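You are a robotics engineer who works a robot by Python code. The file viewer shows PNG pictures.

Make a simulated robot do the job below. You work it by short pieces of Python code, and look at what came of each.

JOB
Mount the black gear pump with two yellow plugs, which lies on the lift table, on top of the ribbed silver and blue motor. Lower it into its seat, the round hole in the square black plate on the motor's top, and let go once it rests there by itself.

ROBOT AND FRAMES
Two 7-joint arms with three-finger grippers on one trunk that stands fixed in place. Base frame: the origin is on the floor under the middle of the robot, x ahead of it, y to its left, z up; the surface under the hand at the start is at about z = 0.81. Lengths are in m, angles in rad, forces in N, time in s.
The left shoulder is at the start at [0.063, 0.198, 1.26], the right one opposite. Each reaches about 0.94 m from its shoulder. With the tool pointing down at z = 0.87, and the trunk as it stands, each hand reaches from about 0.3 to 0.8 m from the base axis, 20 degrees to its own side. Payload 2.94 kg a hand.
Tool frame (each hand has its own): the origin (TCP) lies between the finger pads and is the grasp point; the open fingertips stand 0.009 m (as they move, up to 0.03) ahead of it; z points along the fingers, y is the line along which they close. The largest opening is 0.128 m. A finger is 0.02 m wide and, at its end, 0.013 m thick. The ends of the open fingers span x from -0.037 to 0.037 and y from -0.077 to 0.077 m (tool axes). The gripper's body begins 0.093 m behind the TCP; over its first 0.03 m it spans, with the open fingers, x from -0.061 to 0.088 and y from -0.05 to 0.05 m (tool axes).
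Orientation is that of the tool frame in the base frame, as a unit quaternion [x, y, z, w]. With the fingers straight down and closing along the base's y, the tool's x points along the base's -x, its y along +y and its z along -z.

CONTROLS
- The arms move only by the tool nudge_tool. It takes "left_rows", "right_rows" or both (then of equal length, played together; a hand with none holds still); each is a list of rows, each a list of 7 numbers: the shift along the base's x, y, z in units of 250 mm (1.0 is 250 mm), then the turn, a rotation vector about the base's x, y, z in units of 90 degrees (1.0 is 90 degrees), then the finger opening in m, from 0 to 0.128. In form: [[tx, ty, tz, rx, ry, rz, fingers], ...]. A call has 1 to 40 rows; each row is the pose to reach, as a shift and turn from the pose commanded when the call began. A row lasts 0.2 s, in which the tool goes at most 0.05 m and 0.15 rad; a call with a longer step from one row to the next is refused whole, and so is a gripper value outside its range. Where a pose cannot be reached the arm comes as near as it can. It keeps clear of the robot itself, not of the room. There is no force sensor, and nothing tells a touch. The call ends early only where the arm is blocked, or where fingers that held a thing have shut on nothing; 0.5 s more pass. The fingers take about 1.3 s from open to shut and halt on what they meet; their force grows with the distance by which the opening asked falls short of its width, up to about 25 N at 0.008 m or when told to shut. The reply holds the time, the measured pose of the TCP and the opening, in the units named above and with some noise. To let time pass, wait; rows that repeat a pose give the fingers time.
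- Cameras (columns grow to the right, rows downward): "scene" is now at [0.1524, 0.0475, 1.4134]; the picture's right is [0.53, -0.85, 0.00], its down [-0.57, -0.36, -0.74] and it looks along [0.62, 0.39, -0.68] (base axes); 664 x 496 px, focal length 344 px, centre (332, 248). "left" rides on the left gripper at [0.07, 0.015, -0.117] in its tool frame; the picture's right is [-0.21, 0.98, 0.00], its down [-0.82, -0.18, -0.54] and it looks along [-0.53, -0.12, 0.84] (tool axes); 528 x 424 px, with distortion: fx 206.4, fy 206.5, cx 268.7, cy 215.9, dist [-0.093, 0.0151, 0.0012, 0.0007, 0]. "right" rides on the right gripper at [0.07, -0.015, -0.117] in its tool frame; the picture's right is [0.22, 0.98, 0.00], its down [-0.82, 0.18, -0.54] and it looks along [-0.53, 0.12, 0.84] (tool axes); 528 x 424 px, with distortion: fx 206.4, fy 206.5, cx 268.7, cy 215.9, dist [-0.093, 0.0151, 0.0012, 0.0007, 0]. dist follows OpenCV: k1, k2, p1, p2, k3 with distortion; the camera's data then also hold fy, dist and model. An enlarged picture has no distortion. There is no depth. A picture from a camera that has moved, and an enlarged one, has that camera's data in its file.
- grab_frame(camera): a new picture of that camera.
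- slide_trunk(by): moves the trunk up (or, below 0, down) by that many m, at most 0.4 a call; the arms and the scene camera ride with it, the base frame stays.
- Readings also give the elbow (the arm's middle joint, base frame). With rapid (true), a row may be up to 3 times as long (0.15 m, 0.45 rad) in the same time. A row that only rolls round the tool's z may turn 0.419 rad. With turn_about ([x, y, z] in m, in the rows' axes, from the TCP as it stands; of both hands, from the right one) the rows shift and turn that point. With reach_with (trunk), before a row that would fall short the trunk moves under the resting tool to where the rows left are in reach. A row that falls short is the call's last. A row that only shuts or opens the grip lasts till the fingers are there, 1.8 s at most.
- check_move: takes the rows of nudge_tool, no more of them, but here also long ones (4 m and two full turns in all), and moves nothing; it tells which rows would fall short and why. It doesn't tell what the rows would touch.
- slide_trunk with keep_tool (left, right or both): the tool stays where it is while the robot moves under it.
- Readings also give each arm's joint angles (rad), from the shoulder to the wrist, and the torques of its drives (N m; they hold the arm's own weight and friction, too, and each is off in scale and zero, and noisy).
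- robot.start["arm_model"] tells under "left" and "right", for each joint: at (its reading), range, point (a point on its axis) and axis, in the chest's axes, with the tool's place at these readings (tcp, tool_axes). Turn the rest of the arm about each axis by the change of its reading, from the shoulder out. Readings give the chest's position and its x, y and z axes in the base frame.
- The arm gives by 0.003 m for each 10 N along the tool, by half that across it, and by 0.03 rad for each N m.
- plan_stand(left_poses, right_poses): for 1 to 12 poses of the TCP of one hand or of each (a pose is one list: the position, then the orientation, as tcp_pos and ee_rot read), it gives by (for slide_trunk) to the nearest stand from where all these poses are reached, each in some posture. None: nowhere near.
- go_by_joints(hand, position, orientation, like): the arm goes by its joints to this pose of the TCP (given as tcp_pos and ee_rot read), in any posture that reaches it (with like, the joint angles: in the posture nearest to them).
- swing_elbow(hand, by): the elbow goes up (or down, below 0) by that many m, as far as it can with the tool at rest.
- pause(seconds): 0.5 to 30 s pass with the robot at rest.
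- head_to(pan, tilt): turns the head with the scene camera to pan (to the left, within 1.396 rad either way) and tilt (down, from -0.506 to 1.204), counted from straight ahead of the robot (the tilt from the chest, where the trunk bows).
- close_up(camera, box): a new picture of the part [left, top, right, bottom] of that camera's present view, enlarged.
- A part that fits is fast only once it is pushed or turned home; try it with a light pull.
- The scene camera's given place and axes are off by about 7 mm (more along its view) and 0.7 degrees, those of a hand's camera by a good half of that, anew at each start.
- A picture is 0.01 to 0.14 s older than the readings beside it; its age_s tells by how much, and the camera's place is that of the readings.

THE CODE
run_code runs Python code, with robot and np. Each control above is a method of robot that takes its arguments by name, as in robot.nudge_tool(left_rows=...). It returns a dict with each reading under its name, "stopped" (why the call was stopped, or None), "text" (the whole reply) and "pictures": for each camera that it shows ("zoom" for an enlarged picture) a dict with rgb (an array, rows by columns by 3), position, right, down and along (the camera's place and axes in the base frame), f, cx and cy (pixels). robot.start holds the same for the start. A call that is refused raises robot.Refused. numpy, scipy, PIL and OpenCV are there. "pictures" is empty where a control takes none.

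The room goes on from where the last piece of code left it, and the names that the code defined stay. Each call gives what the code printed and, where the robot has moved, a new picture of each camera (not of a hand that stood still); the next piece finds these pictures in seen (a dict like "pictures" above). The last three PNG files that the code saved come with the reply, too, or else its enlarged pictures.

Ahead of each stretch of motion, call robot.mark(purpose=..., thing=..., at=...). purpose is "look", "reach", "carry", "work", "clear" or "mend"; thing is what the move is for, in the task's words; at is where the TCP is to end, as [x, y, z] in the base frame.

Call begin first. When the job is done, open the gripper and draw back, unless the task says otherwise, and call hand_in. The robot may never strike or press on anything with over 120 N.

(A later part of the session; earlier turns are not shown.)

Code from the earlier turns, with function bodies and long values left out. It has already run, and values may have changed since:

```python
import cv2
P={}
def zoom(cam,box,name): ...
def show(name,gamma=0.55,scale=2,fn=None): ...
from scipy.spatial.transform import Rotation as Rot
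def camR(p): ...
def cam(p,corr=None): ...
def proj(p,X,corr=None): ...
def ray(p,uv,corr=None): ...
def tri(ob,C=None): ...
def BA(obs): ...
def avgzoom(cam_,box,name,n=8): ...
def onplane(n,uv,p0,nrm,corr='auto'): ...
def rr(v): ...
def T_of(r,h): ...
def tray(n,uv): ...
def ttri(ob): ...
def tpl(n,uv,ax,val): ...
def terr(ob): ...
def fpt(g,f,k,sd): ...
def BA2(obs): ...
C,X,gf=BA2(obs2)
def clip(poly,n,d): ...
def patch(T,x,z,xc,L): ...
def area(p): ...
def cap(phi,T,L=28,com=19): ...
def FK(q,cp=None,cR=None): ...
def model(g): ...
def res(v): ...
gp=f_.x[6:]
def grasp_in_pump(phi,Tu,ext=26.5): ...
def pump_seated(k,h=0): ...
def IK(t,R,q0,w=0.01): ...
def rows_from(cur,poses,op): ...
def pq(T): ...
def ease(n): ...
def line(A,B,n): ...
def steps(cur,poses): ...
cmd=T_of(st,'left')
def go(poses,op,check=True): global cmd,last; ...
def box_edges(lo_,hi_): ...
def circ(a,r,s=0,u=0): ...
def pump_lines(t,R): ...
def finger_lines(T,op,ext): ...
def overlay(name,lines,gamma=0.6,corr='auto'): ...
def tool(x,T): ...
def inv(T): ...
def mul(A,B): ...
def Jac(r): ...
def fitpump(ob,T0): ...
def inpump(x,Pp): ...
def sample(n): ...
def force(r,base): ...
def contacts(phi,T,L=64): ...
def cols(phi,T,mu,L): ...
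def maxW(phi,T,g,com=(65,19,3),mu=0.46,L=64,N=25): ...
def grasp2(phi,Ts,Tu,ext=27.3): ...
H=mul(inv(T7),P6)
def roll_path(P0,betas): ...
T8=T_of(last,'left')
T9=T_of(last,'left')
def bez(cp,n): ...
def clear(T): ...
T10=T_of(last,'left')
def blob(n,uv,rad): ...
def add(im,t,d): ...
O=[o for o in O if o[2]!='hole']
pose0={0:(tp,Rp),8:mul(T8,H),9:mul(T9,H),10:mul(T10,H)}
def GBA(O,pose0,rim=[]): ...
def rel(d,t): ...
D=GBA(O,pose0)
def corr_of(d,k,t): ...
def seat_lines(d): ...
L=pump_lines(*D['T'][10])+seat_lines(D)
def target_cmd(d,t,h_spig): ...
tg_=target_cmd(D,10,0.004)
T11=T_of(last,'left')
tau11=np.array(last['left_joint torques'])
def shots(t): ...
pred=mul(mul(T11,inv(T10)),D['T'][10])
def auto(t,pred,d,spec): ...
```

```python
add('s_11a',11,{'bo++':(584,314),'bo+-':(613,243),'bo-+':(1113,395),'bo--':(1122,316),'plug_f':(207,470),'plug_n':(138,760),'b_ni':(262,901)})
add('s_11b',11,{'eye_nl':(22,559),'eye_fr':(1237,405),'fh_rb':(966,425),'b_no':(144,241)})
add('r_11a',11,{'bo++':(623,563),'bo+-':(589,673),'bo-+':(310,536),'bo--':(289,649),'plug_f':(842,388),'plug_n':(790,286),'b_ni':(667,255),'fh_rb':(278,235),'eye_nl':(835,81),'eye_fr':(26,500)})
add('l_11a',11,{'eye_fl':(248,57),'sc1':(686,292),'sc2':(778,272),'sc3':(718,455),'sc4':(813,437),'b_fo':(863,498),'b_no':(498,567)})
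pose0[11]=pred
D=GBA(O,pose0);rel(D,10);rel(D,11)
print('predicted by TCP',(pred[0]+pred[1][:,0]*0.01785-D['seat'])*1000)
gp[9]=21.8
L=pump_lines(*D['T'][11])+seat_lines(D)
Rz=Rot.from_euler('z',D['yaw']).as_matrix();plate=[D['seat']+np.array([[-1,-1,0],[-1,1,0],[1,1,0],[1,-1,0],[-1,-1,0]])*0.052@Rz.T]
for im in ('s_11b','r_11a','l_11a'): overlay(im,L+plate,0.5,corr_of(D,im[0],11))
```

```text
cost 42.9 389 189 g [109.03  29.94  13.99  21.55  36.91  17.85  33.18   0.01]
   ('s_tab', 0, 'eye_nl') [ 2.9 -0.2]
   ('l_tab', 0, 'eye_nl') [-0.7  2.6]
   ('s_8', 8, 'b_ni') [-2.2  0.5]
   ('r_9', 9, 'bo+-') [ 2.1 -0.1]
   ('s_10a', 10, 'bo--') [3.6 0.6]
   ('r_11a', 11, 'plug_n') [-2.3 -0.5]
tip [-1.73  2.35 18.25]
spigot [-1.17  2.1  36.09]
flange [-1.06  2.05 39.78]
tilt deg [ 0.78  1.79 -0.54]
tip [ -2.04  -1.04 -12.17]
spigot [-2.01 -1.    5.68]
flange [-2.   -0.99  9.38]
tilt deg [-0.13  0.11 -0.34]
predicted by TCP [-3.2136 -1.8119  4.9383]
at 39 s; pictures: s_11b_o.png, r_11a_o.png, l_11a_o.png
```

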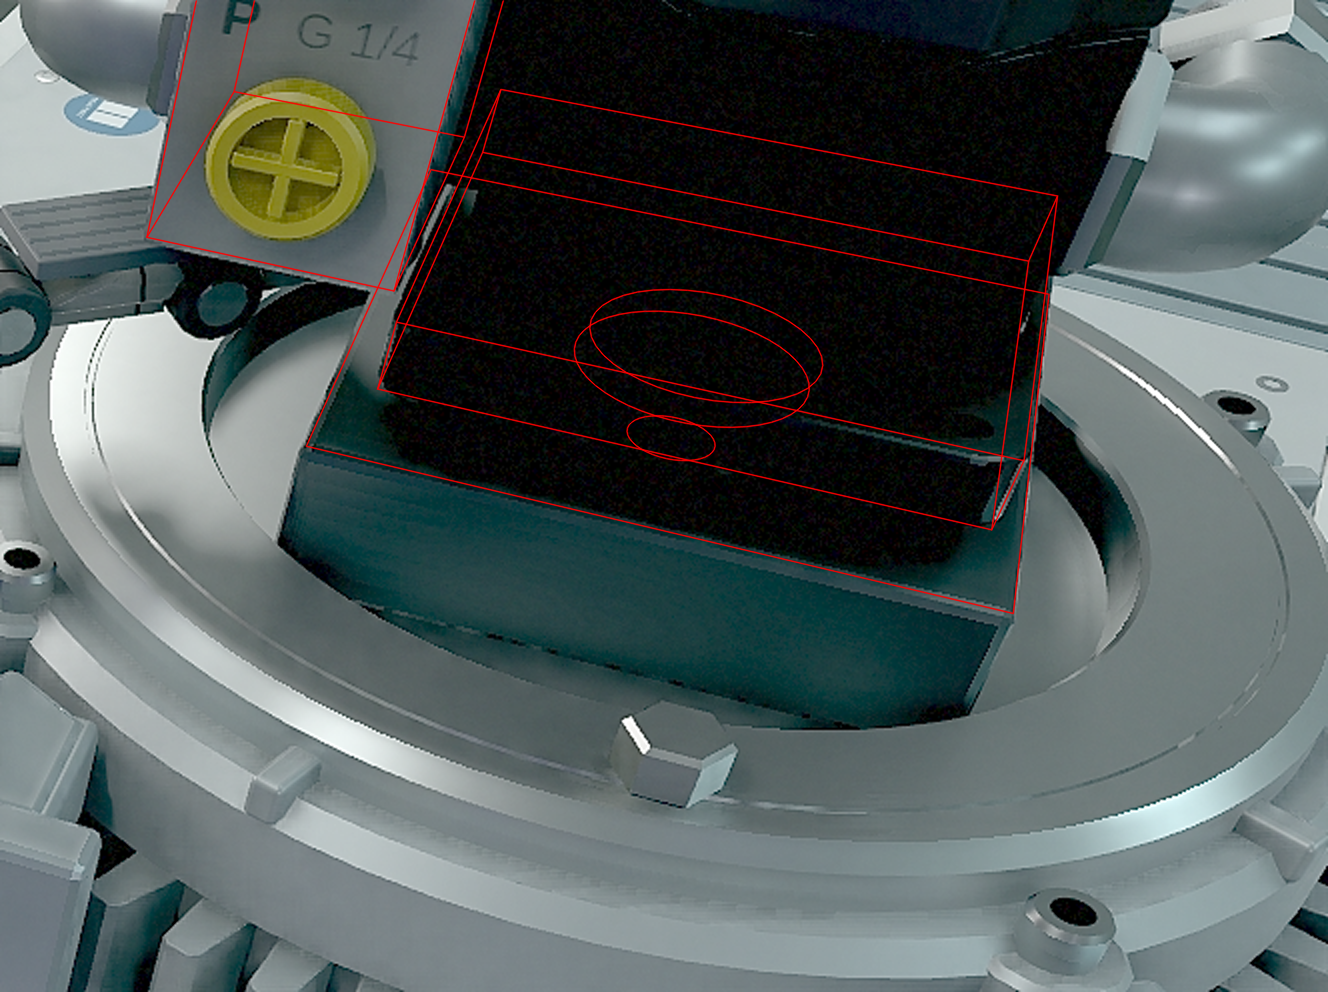

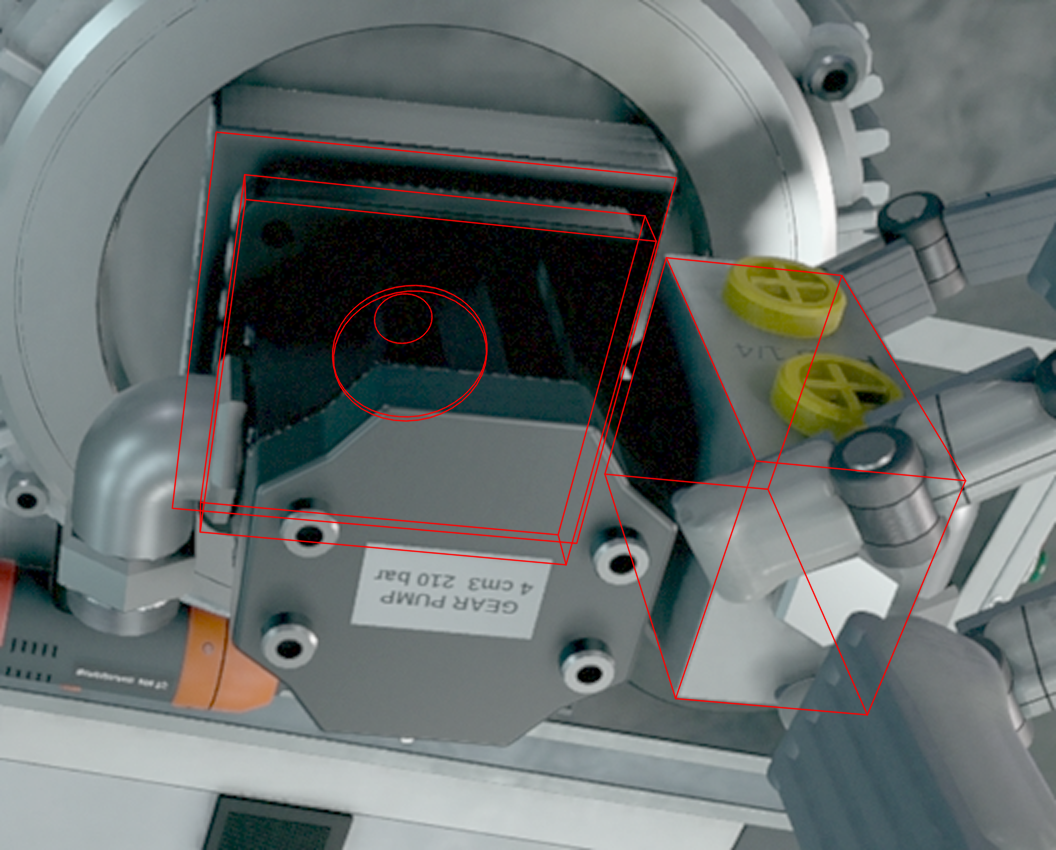

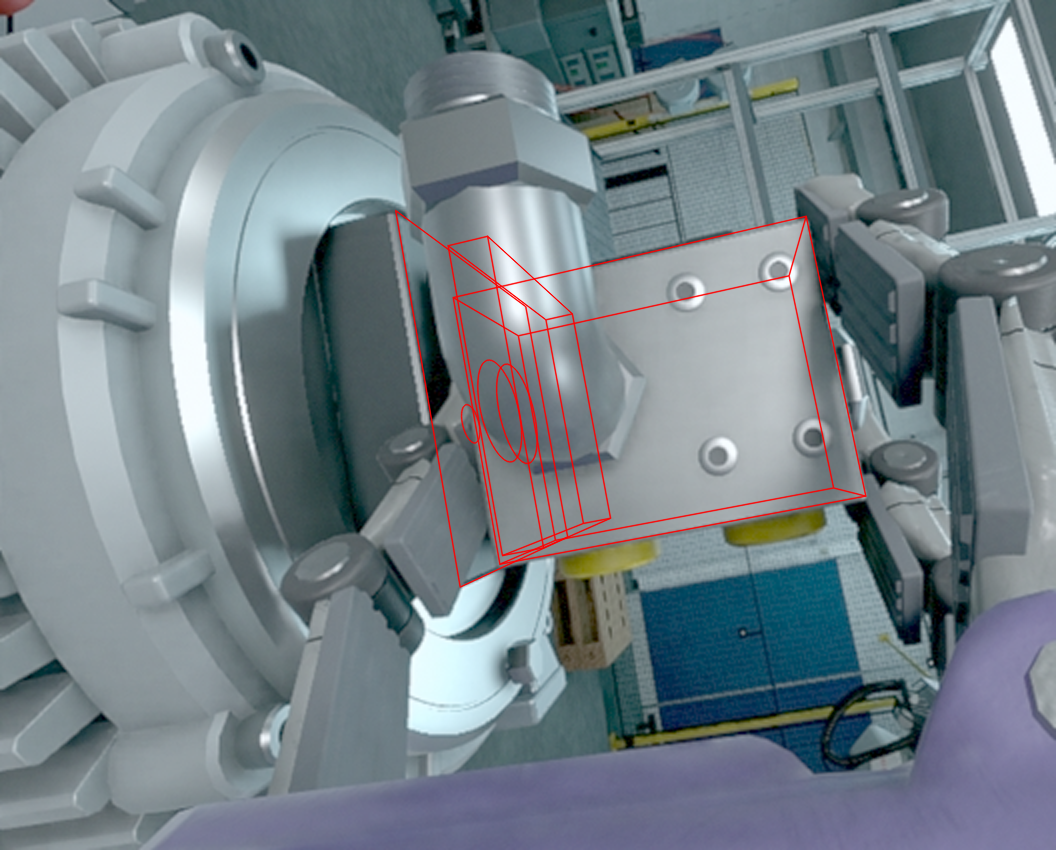

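```python
ps=[target_cmd(D,11,h) for h in (0.0045,0.003,0.0015,0,-0.0015,-0.003,-0.0045,-0.0055)]
r=go(ps,0.0)
T12=T_of(last,'left');print('force change',force(last,tau11))
pred=mul(mul(T12,inv(T11)),D['T'][11]);print('predicted by TCP',(pred[0]+pred[1][:,0]*0.01785-D['seat'])*1000)
shots(12)
def track(t,pred,tprev,spec):
    # template matching of the named features from the previous pictures
    for im0,tt,k,uv in [o for o in O if o[1]==tprev]:
        im=im0.replace(f'_{tprev}',f'_{t}')
        if im not in P or (spec and not spec(im,k)): continue
        co=corr_of(D,im[0],tprev)
        x1=D['w'][k] if k in D['w'] else pred[0]+pred[1]@D['m'][k]/1000
        g=lambda n:cv2.resize(np.sqrt(P[n]['rgb'].astype(np.float32).mean(2)),None,fx=2,fy=2,interpolation=cv2.INTER_CUBIC)
        u1=proj(P[im],x1,co)[0]*2;tpl_=cv2.getRectSubPix(g(im0),(45,45),tuple(map(float,uv-.5)));win=cv2.getRectSubPix(g(im),(105,105),tuple(map(float,u1-.5)))
        m=cv2.matchTemplate(win,tpl_,cv2.TM_CCOEFF_NORMED);mm=cv2.resize(m,None,fx=5,fy=5,interpolation=cv2.INTER_CUBIC);_,sc,_,loc=cv2.minMaxLoc(mm)
        u2=u1+(np.array(loc)-2)/5-30
        if sc>0.85: add(im,t,{k:tuple(u2)})
        else: print('skip',im,k,round(sc,2))
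track(12,pred,11,None);pose0[12]=pred
D=GBA(O,pose0);rel(D,12)
L=pump_lines(*D['T'][12])+seat_lines(D)
for im in ('s_12b','r_12a','l_12a'): overlay(im,L+plate,0.5,corr_of(D,im[0],12))
```

```text
time: 41.0
left_tcp_pos: [0.6014, 0.1596, 1.212]
left_ee_rot: [0.649, 0.25, 0.254, 0.672]
left_opening: 0.077
left_joint angles: [0.764, 0.26, 0.522, 2.103, 1.292, -1.312, -2.128]
left_joint torques: [26.25, 5.57, 2.71, 11.52, 3.69, 5.32, 0.43]
left_elbow: [0.24, 0.2705, 0.9442]
right_tcp_pos: [0.4898, 0.0067, 1.409]
right_ee_rot: [0.001, 1.0, -0.001, -0.001]
right_opening: 0.1279
right_joint angles: [2.58, 0.885, -1.4, 1.396, -0.923, 1.89, -1.958]
right_joint torques: [20.11, 5.6, 8.96, -6.09, 0.1, -0.1, 0.06]
right_elbow: [0.3489, -0.2716, 1.5239]
left joints allow a turn about the tool's z of: [0.873, -5.411]
trunk travel left (down, up): [-0.473, 0.074]
chest position: [0.0369, 0.0007, 1.2697]
chest axes: [[0.9311, -0.0001, -0.3647], [0.0, 1.0, -0.0004], [0.3647, 0.0003, 0.9311]]
head pan, tilt: [0.56, 0.745]
stopped None err mm [-0.3 -0.1  0.6] deg [-0.41  0.4   0.03]
force change (array([-0.9932, -2.1553, -4.7571]), array([-0.0699, -0.4215,  0.1063,  0.2495, -0.0249,  0.0093, -0.04  ]))
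predicted by TCP [ 0.0849 -0.6224 -3.0661]
skip s_12b eye_nl 0.81
skip s_12b fh_rb 0.82
skip r_12a eye_nl 0.75
cost 71.0 457 213 g [109.02  29.95  13.99  21.57  36.91  17.85  33.18   0.01]
   ('s_tab', 0, 'eye_nl') [ 2.9 -0.3]
   ('l_tab', 0, 'eye_nl') [-0.7  2.6]
   ('s_8', 8, 'b_ni') [-2.1  0.2]
   ('r_9', 9, 'bo+-') [ 2.1 -0.1]
   ('s_10a', 10, 'bo--') [3.8 0.6]
   ('r_11a', 11, 'plug_n') [-2.4 -0.5]
   ('s_12a', 12, 'b_ni') [-3.3  7.3]
   ('r_12a', 12, 'plug_n') [-2.7 -0.5]
   ('r_12a', 12, 'b_ni') [-3.  -2.3]
   ('l_12a', 12, 'b_no') [-7.4 -2. ]
tip [ -0.14  -0.51 -20.78]
spigot [-0.15 -0.4  -2.94]
flange [-0.15 -0.38  0.79]
tilt deg [-0.33 -0.03  0.15]
at 41 s; pictures: scene, left, s_12b_o.png, r_12a_o.png, l_12a_o.png
```

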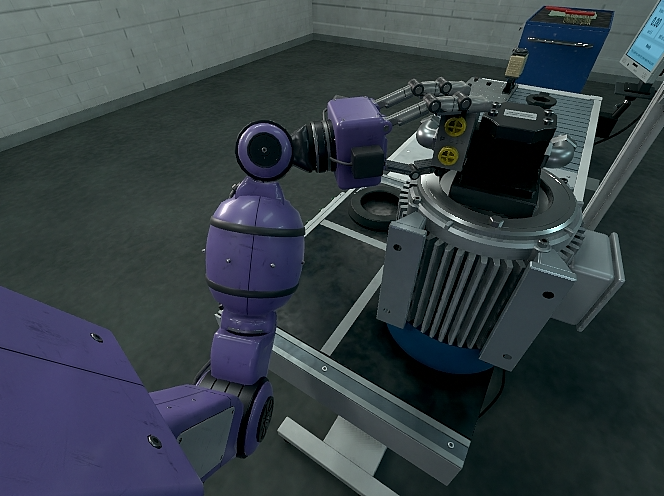

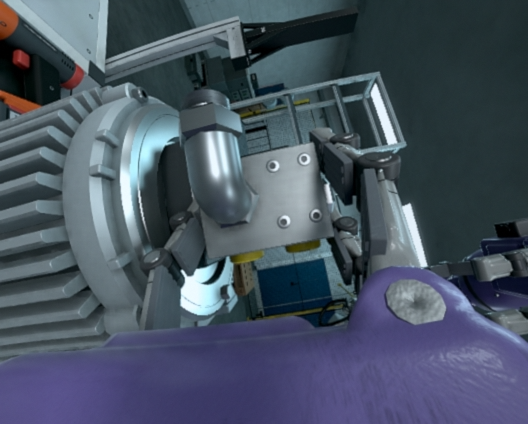

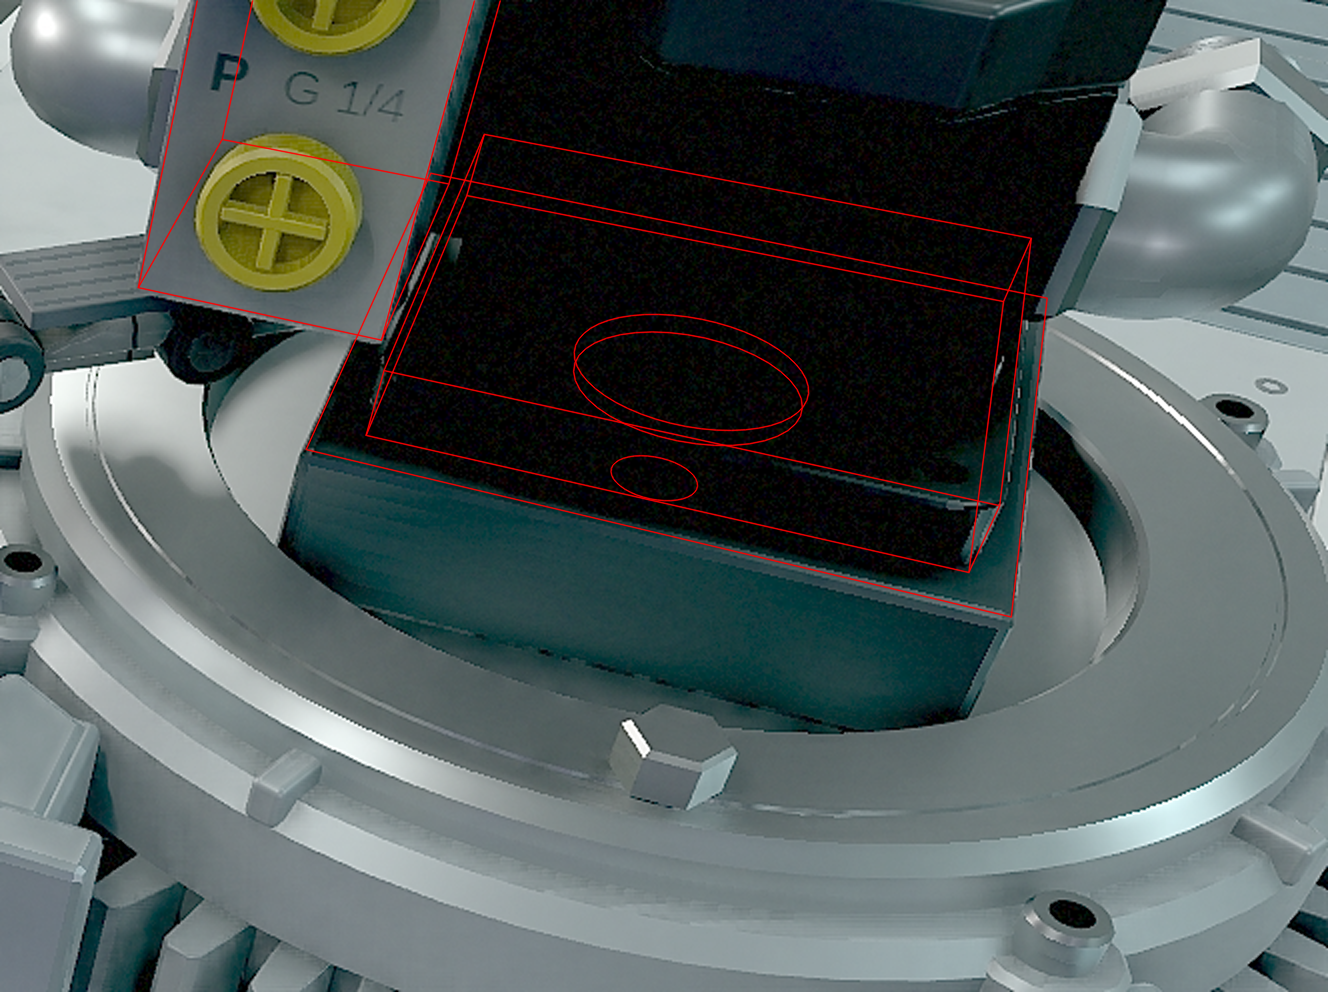

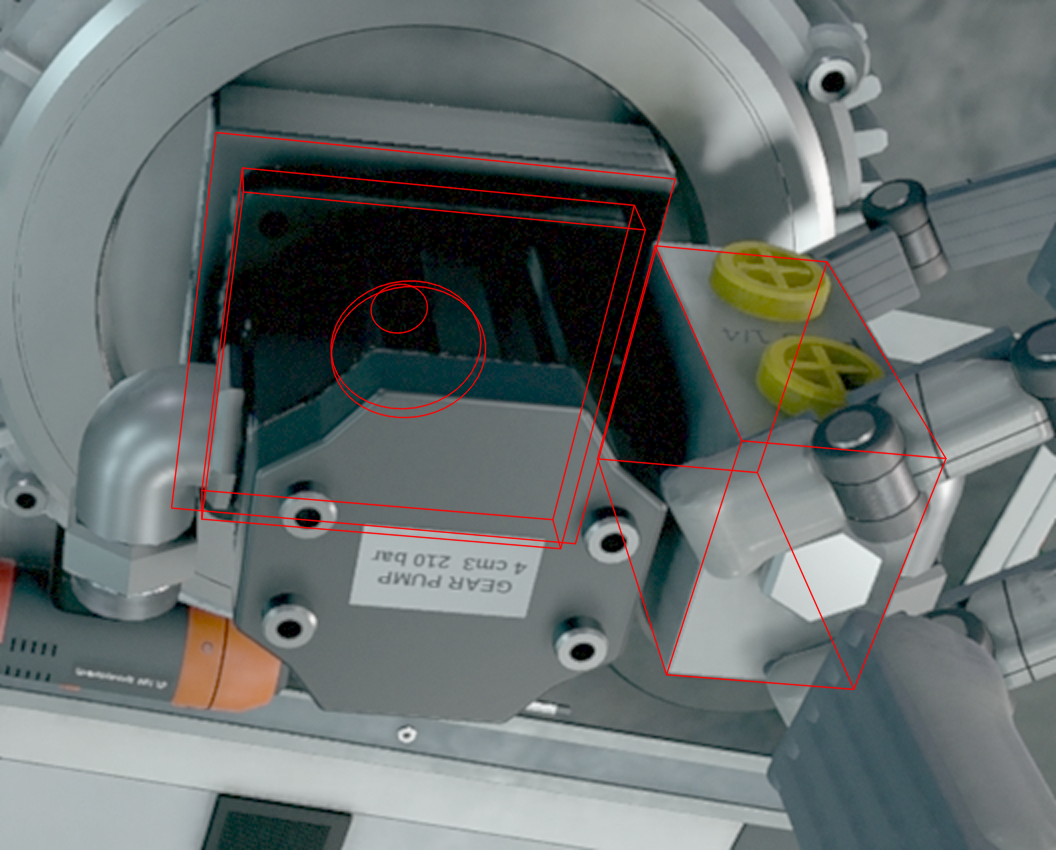

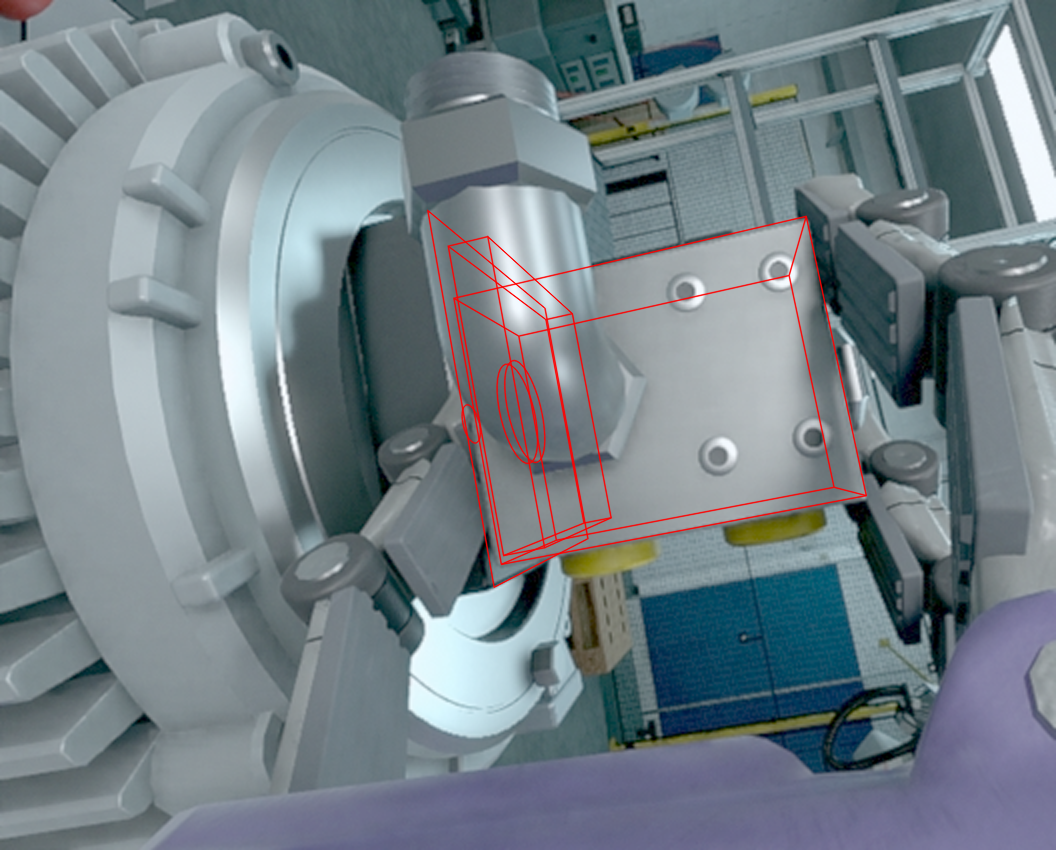

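```python
zt=cmd[1][:,2].copy();zt[2]=0;zt/=np.linalg.norm(zt)
endp=cmd[0]-0.13*zt+np.array([0,0,0.02])
robot.mark(purpose='clear',thing='black gear pump',at=[float(v) for v in endp])
r=go([cmd]*4,0.082)
T13=T_of(last,'left');print('force change',force(last,tau11));print((T13[0]-T12[0])*1000)
shots(13)
good=lambda im,k:k[:2]!='b_' and not (im[0]=='r' and k=='plug_n')
O=[o for o in O if not(o[1]==12 and not good(o[0],o[2]))]
add('s_12b',12,{'eye_nl':(23,563)});add('r_12a',12,{'eye_nl':(833,81)})
pred=D['T'][12];track(13,pred,12,good);pose0[13]=pred
D=GBA(O,pose0);rel(D,12);rel(D,13)
L=pump_lines(*D['T'][13])+seat_lines(D)
for im in ('s_13b','r_13a','l_13a'): overlay(im,L+plate,0.5,corr_of(D,im[0],13))
```

```text
time: 43.1
left_tcp_pos: [0.6006, 0.159, 1.2115]
left_ee_rot: [0.65, 0.247, 0.257, 0.671]
left_opening: 0.0817
left_joint angles: [0.768, 0.244, 0.527, 2.1, 1.285, -1.321, -2.149]
left_joint torques: [16.35, 5.33, 0.16, 6.01, 0.7, 1.3, 0.05]
left_elbow: [0.2385, 0.2663, 0.9428]
right_tcp_pos: [0.4883, 0.0075, 1.4105]
right_ee_rot: [0.001, 1.0, -0.001, 0.0]
right_opening: 0.1279
right_joint angles: [2.58, 0.885, -1.4, 1.396, -0.923, 1.89, -1.958]
right_joint torques: [20.16, 4.53, 8.97, -5.8, 0.05, 0.0, 0.14]
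right_elbow: [0.3489, -0.2716, 1.5239]
left joints allow a turn about the tool's z of: [0.873, -5.411]
trunk travel left (down, up): [-0.473, 0.074]
chest position: [0.0349, -0.0003, 1.2686]
chest axes: [[0.9316, 0.0, -0.3635], [0.0, 1.0, -0.0001], [0.3635, 0.0001, 0.9316]]
head pan, tilt: [0.56, 0.745]
stopped None err mm [-1.1 -0.7  0.1] deg [-0.08  0.01  0.03]
force change (array([  0.7704,  -2.2099, -25.1346]), array([ 0.5294,  0.8247, -0.4989,  1.3999, -0.1984, -0.0986, -0.4198]))
[-0.8 -0.6 -0.5]
cost 48.9 509 237 g [109.01  29.96  13.96  21.62  36.91  17.85  33.16   0.  ]
   ('s_tab', 0, 'eye_nl') [ 2.8 -0.2]
   ('l_tab', 0, 'eye_nl') [-0.7  2.6]
   ('s_8', 8, 'b_ni') [-2.2  0.5]
   ('r_9', 9, 'bo++') [0.1 2. ]
   ('r_9', 9, 'bo+-') [ 2.1 -0.1]
   ('s_10a', 10, 'bo--') [4.2 0.5]
   ('r_11a', 11, 'plug_n') [-2.7 -0.5]
tip [  0.36  -0.57 -20.91]
spigot [ 0.31 -0.46 -3.06]
flange [ 0.3  -0.43  0.71]
tilt deg [-0.36 -0.16  0.07]
tip [ -0.26  -0.28 -21.11]
spigot [-0.29 -0.3  -3.26]
flange [-0.3  -0.3   0.51]
tilt deg [ 0.06 -0.09  0.48]
at 43 s; pictures: scene, left, s_13b_o.png, r_13a_o.png, l_13a_o.png
```

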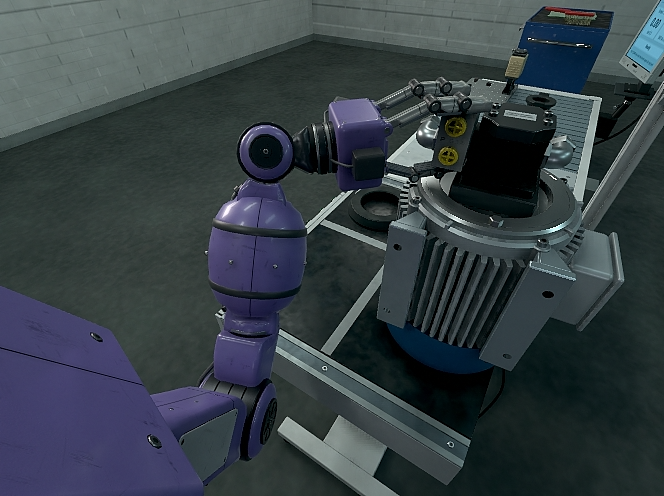

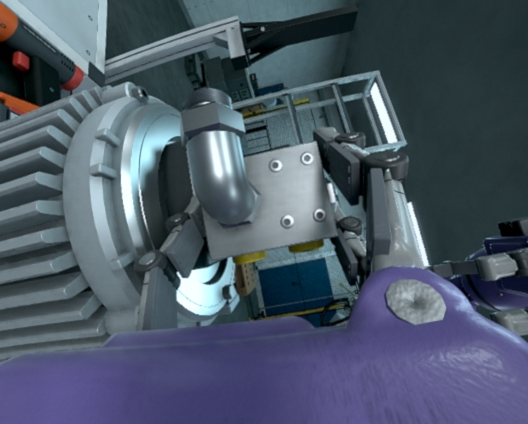

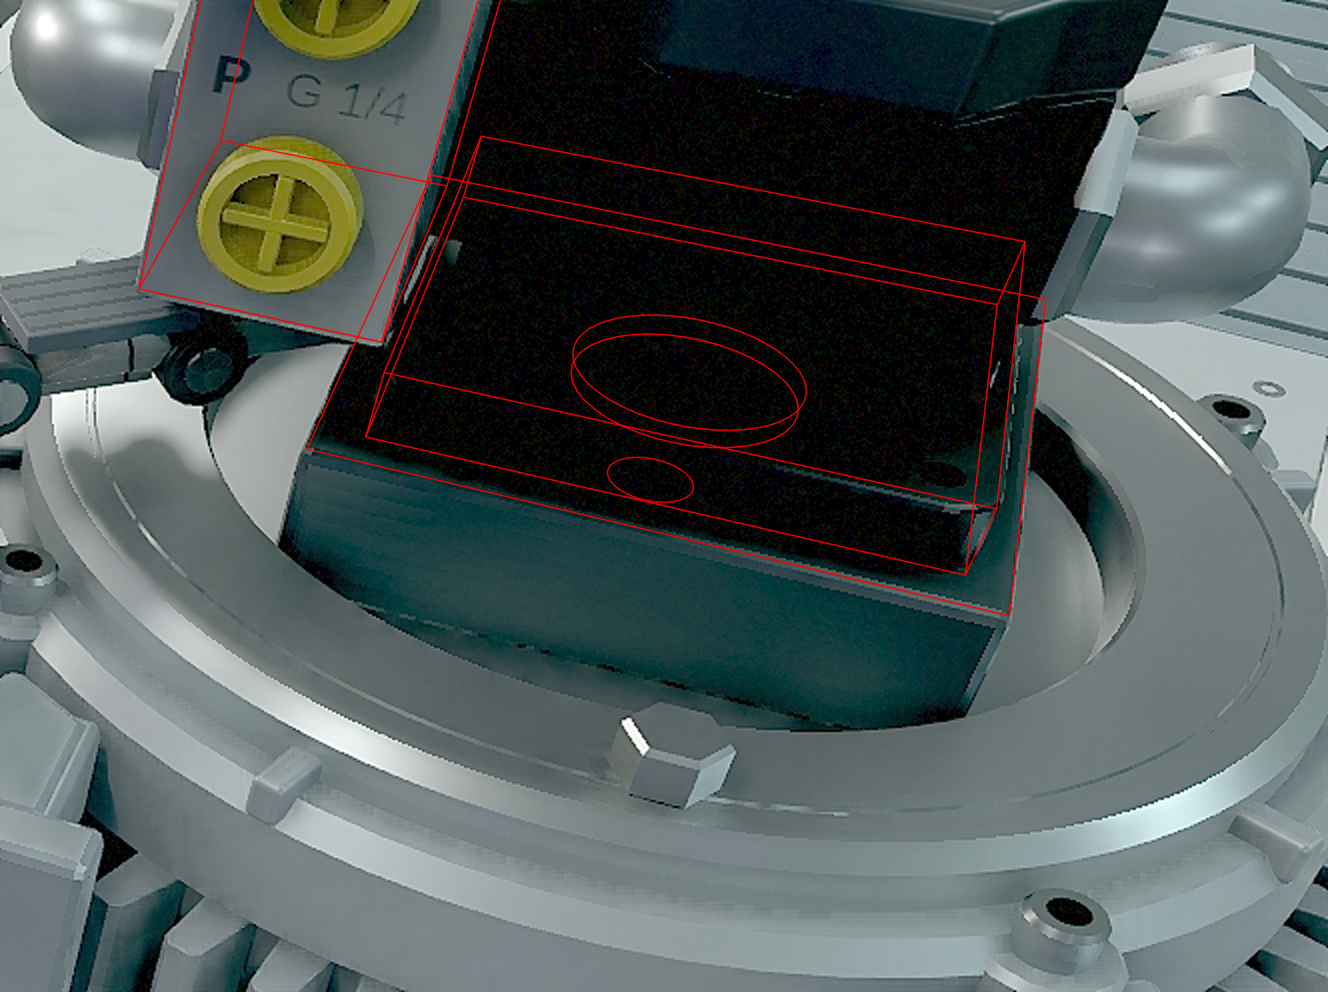

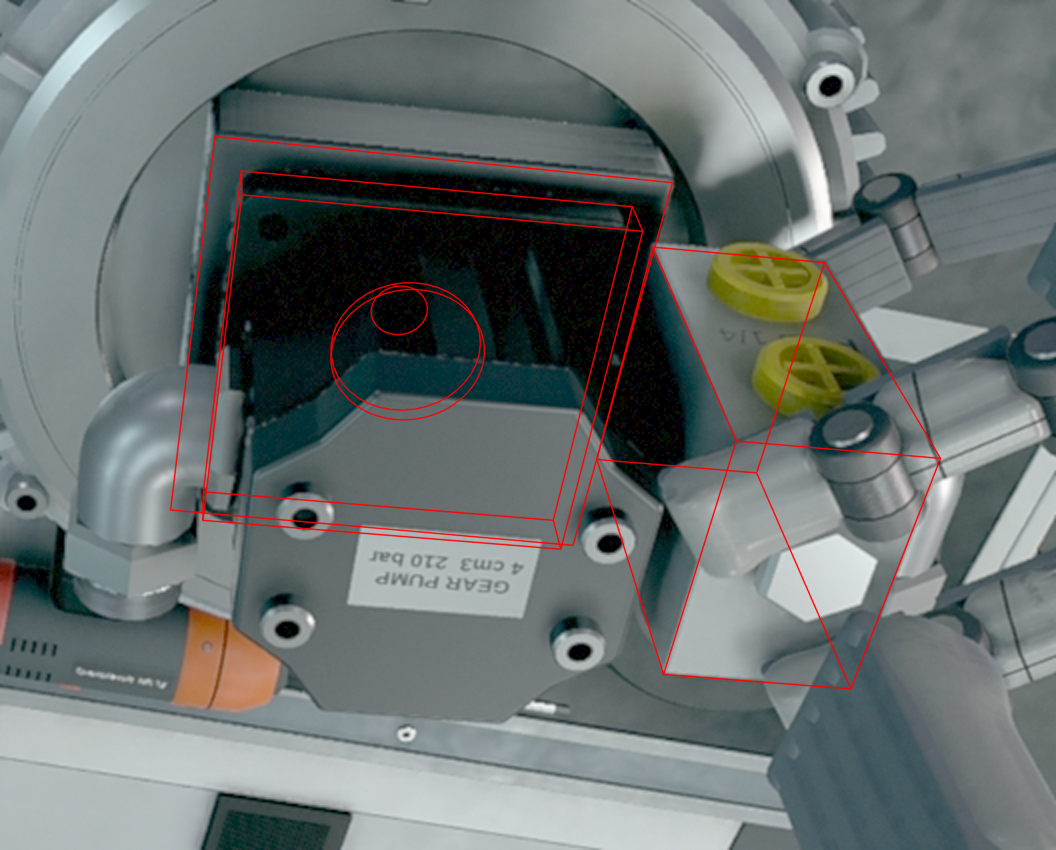

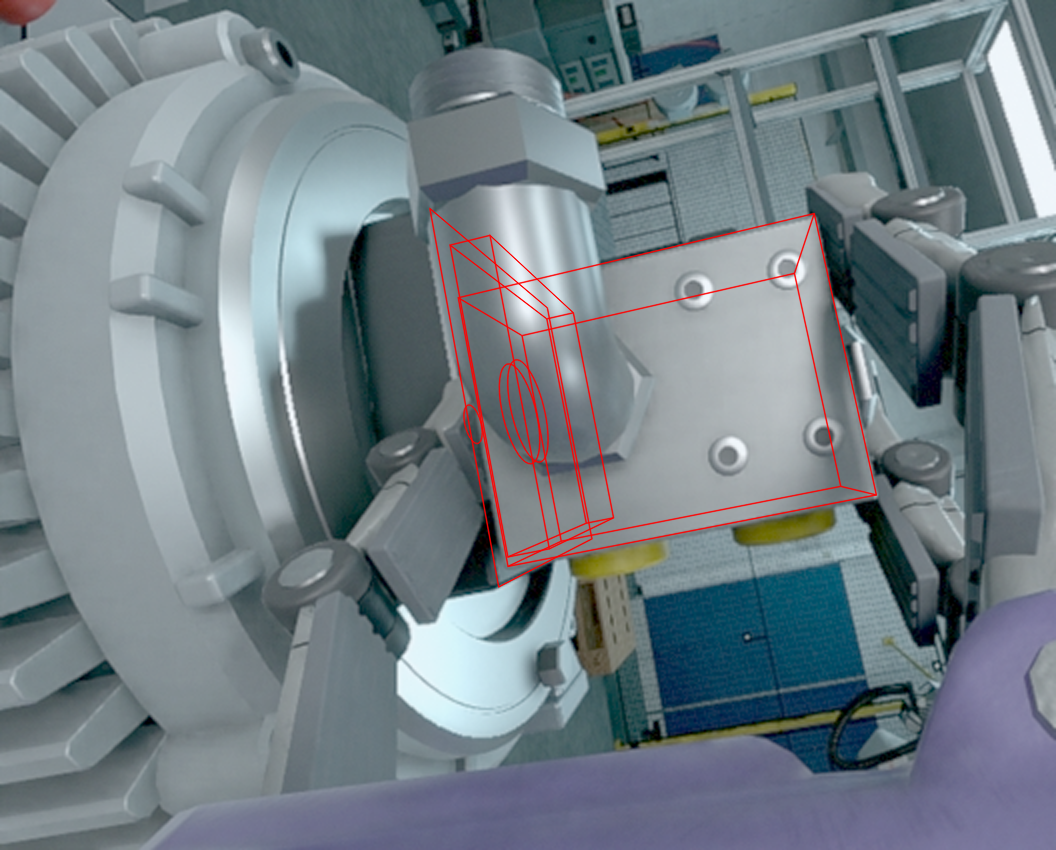

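```python
n=11;dist=0.15*ease(n)
up=np.interp(dist,[0,0.003,0.015,0.05,0.095,0.15],[0,0.001,0.001,0.002,0.004,0.025])
ops=np.interp(dist,[0,0.014,0.03,0.09,0.14],[0.082,0.082,0.088,0.094,0.128])
ps=[(cmd[0]-d*zt+np.array([0,0,h]),cmd[1]) for d,h in zip(dist,up)]
robot.mark(purpose='clear',thing='black gear pump',at=[float(v) for v in ps[-1][0]])
r=go(ps,ops)
shots(14)
pred=D['T'][13];track(14,pred,13,lambda im,k:good(im,k) and im[0]!='l');pose0[14]=pred
D=GBA(O,pose0);rel(D,14)
zoom('left',[170,160,320,280],'l_14b');zoom('scene',[400,80,600,260],'s_14c')
show('l_14b',0.55);show('s_14c',0.6);show('r_14a',0.6)
```

```text
time: 45.8
left_tcp_pos: [0.5019, 0.2714, 1.2377]
left_ee_rot: [0.651, 0.248, 0.257, 0.67]
left_opening: 0.1281
left_joint angles: [0.634, 0.415, 0.846, 2.196, 1.623, -1.477, -2.063]
left_joint torques: [12.18, 9.67, 1.54, 4.79, 0.74, 1.54, 0.04]
left_elbow: [0.1901, 0.3403, 0.9492]
right_tcp_pos: [0.4883, 0.0073, 1.4107]
right_ee_rot: [0.001, 1.0, 0.0, 0.0]
right_opening: 0.1279
right_joint angles: [2.58, 0.885, -1.4, 1.396, -0.923, 1.89, -1.958]
right_joint torques: [20.77, 5.15, 8.55, -5.47, -0.02, -0.05, 0.08]
right_elbow: [0.3464, -0.2757, 1.5239]
left joints allow a turn about the tool's z of: [0.873, -5.061]
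trunk travel left (down, up): [-0.473, 0.074]
chest position: [0.035, -0.0004, 1.2685]
chest axes: [[0.9315, 0.0, -0.3636], [0.0, 1.0, 0.0], [0.3636, 0.0, 0.9315]]
head pan, tilt: [0.56, 0.745]
stopped None err mm [ 0.  -0.2  1.3] deg [0.04 0.14 0.11]
skip s_14a plug_f 0.76
skip r_14a plug_f 0.75
cost 48.9 549 255 g [108.97  29.96  13.99  21.56  36.9   17.85  33.14   0.  ]
   ('s_tab', 0, 'eye_nl') [ 2.9 -0.2]
   ('l_tab', 0, 'eye_nl') [-0.7  2.6]
   ('s_8', 8, 'b_ni') [-2.2  0.5]
   ('r_9', 9, 'bo+-') [ 2.1 -0.1]
   ('s_10a', 10, 'bo--') [4.2 0.6]
   ('r_10a', 10, 'fh_rb') [ 2.1 -0.4]
   ('r_11a', 11, 'plug_n') [-2.8 -0.6]
tip [ -0.29  -0.33 -21.13]
spigot [-0.29 -0.32 -3.28]
flange [-0.29 -0.32  0.43]
tilt deg [-0.01 -0.01  0.43]
at 46 s; pictures: scene, left, l_14b.png, s_14c.png, r_14a.png
```

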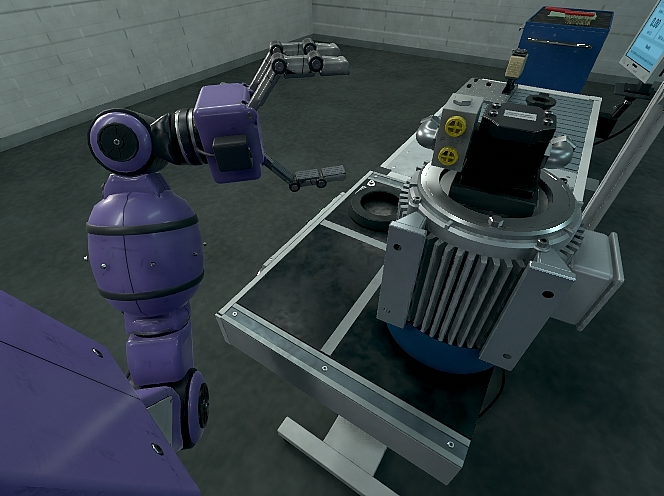

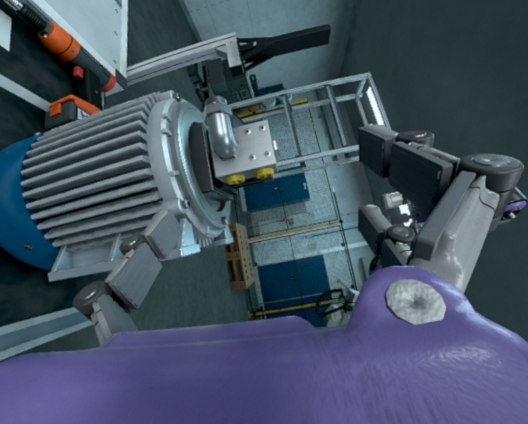

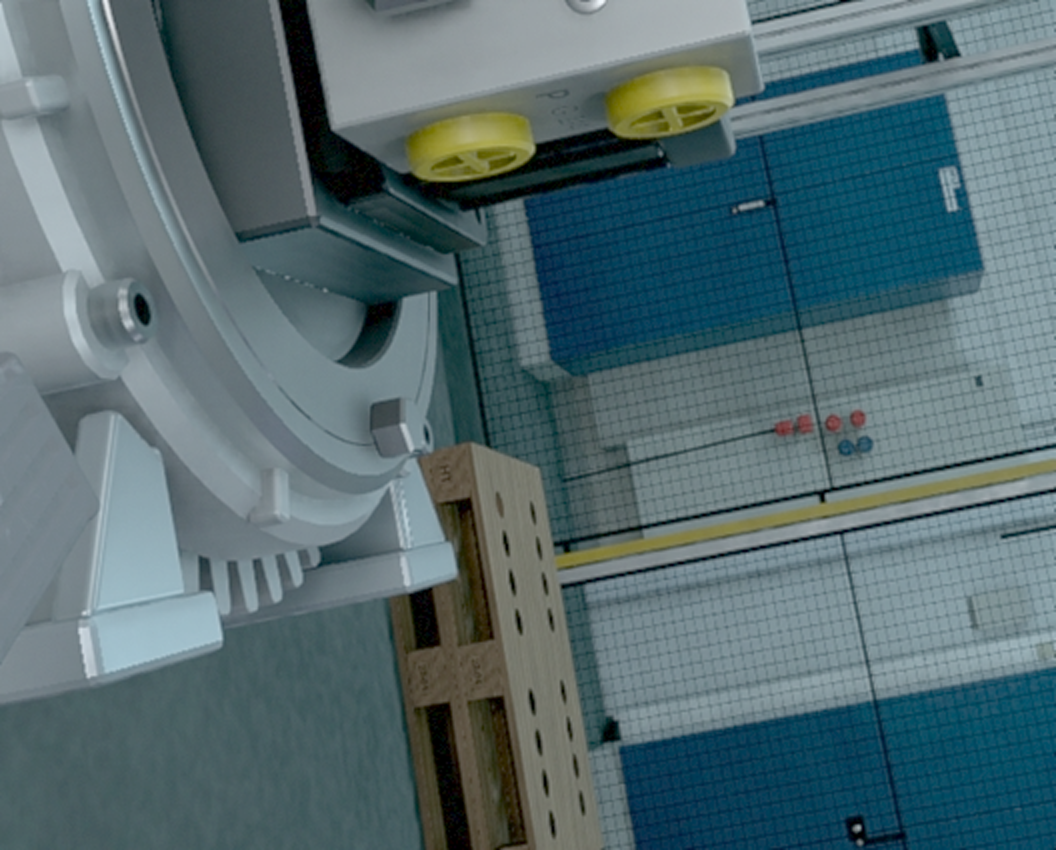

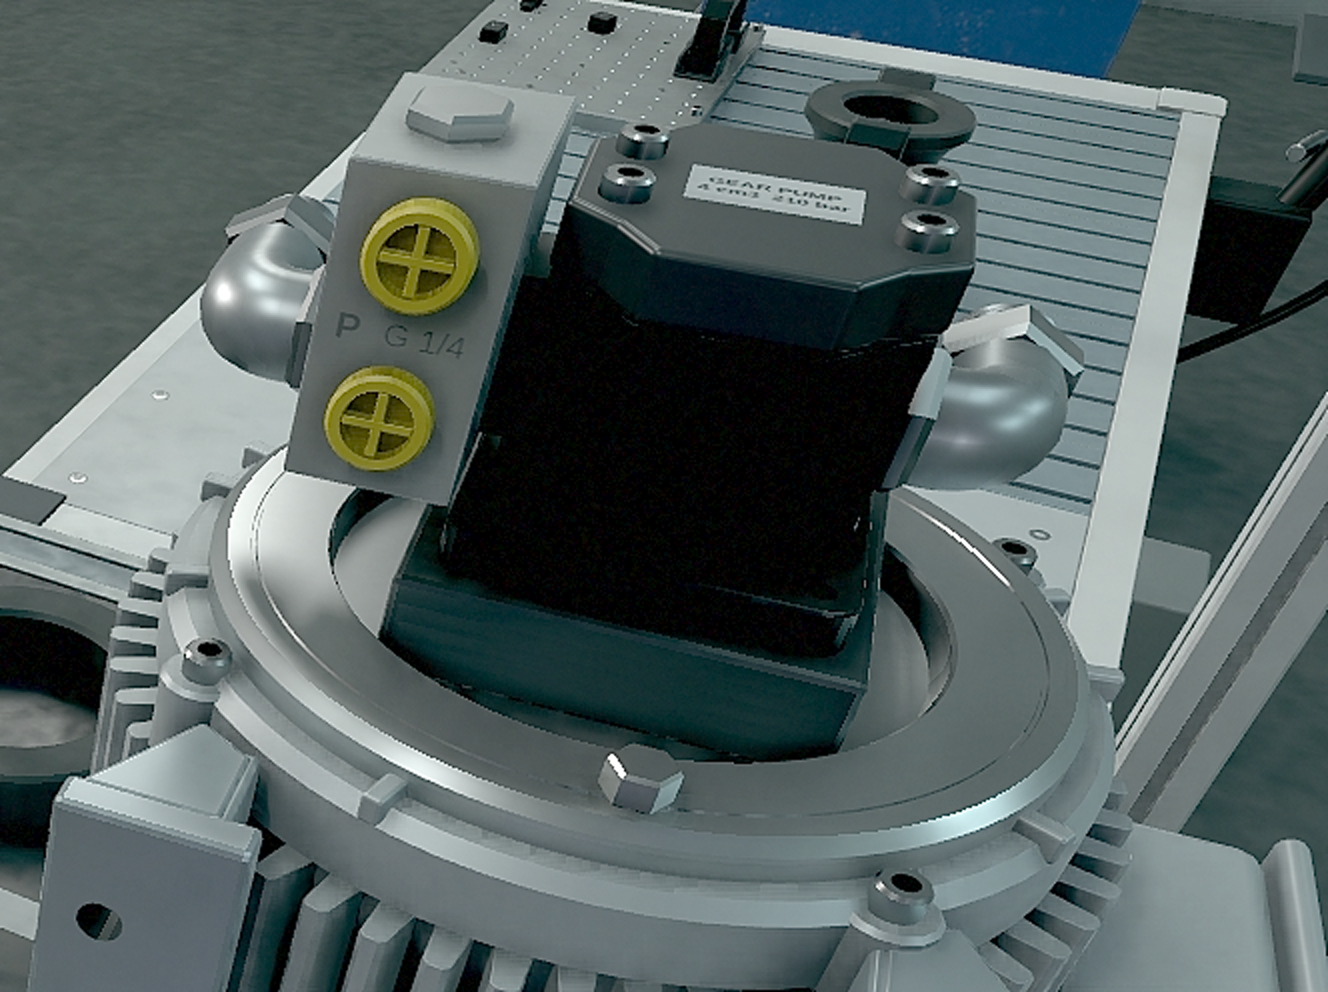

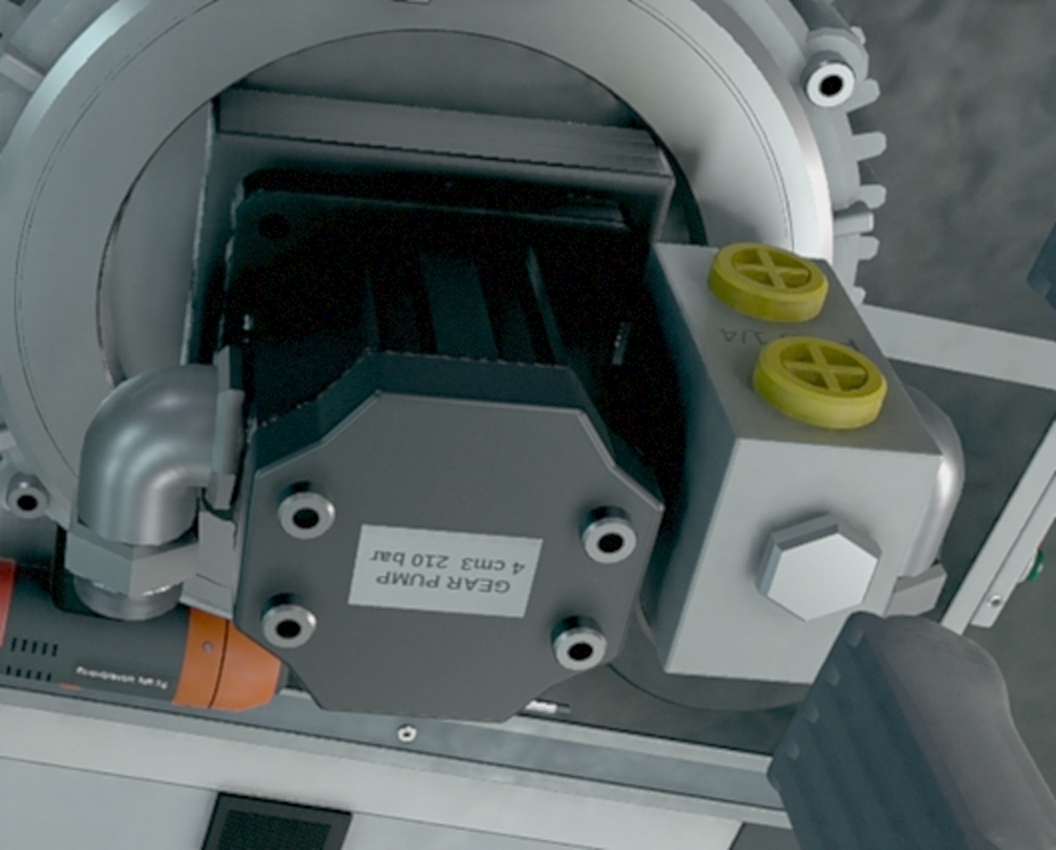

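```python
zoom('left',[196,165,250,208],'l_gap');show('l_gap',0.5)
```

```text
at 46 s; pictures: l_gap.png
```

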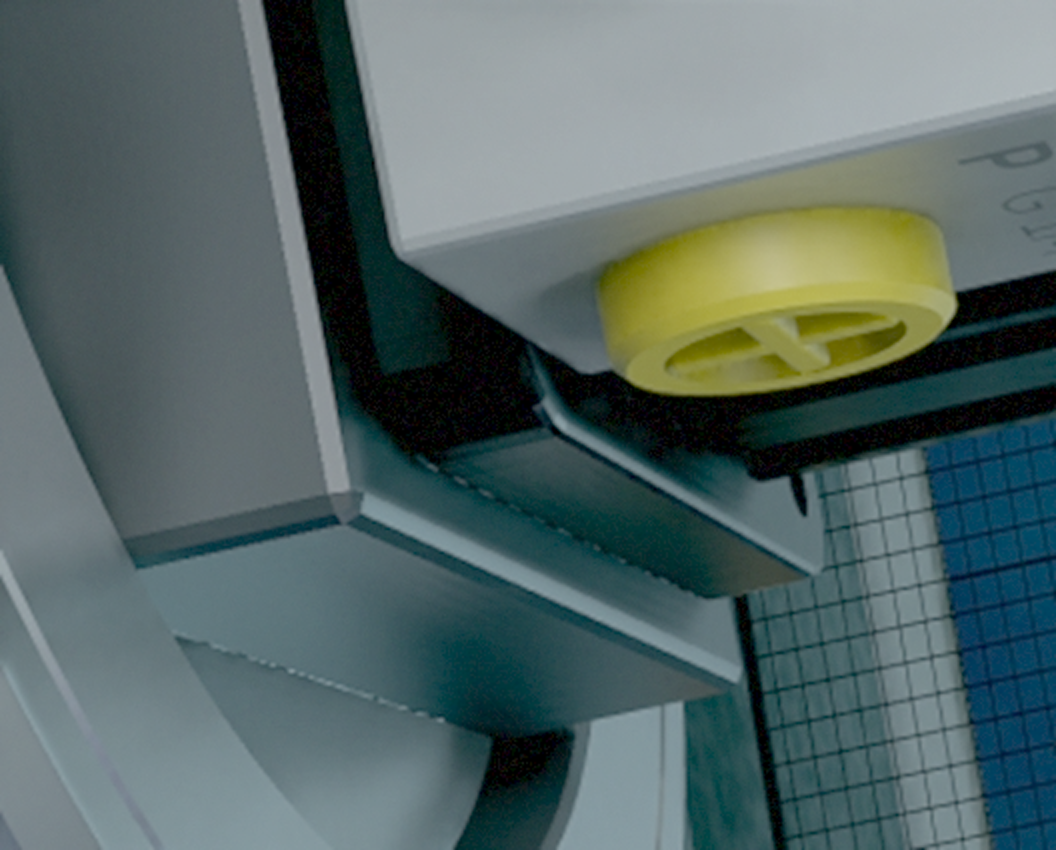

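Request:
hand_in()

```text
Handed in.
```

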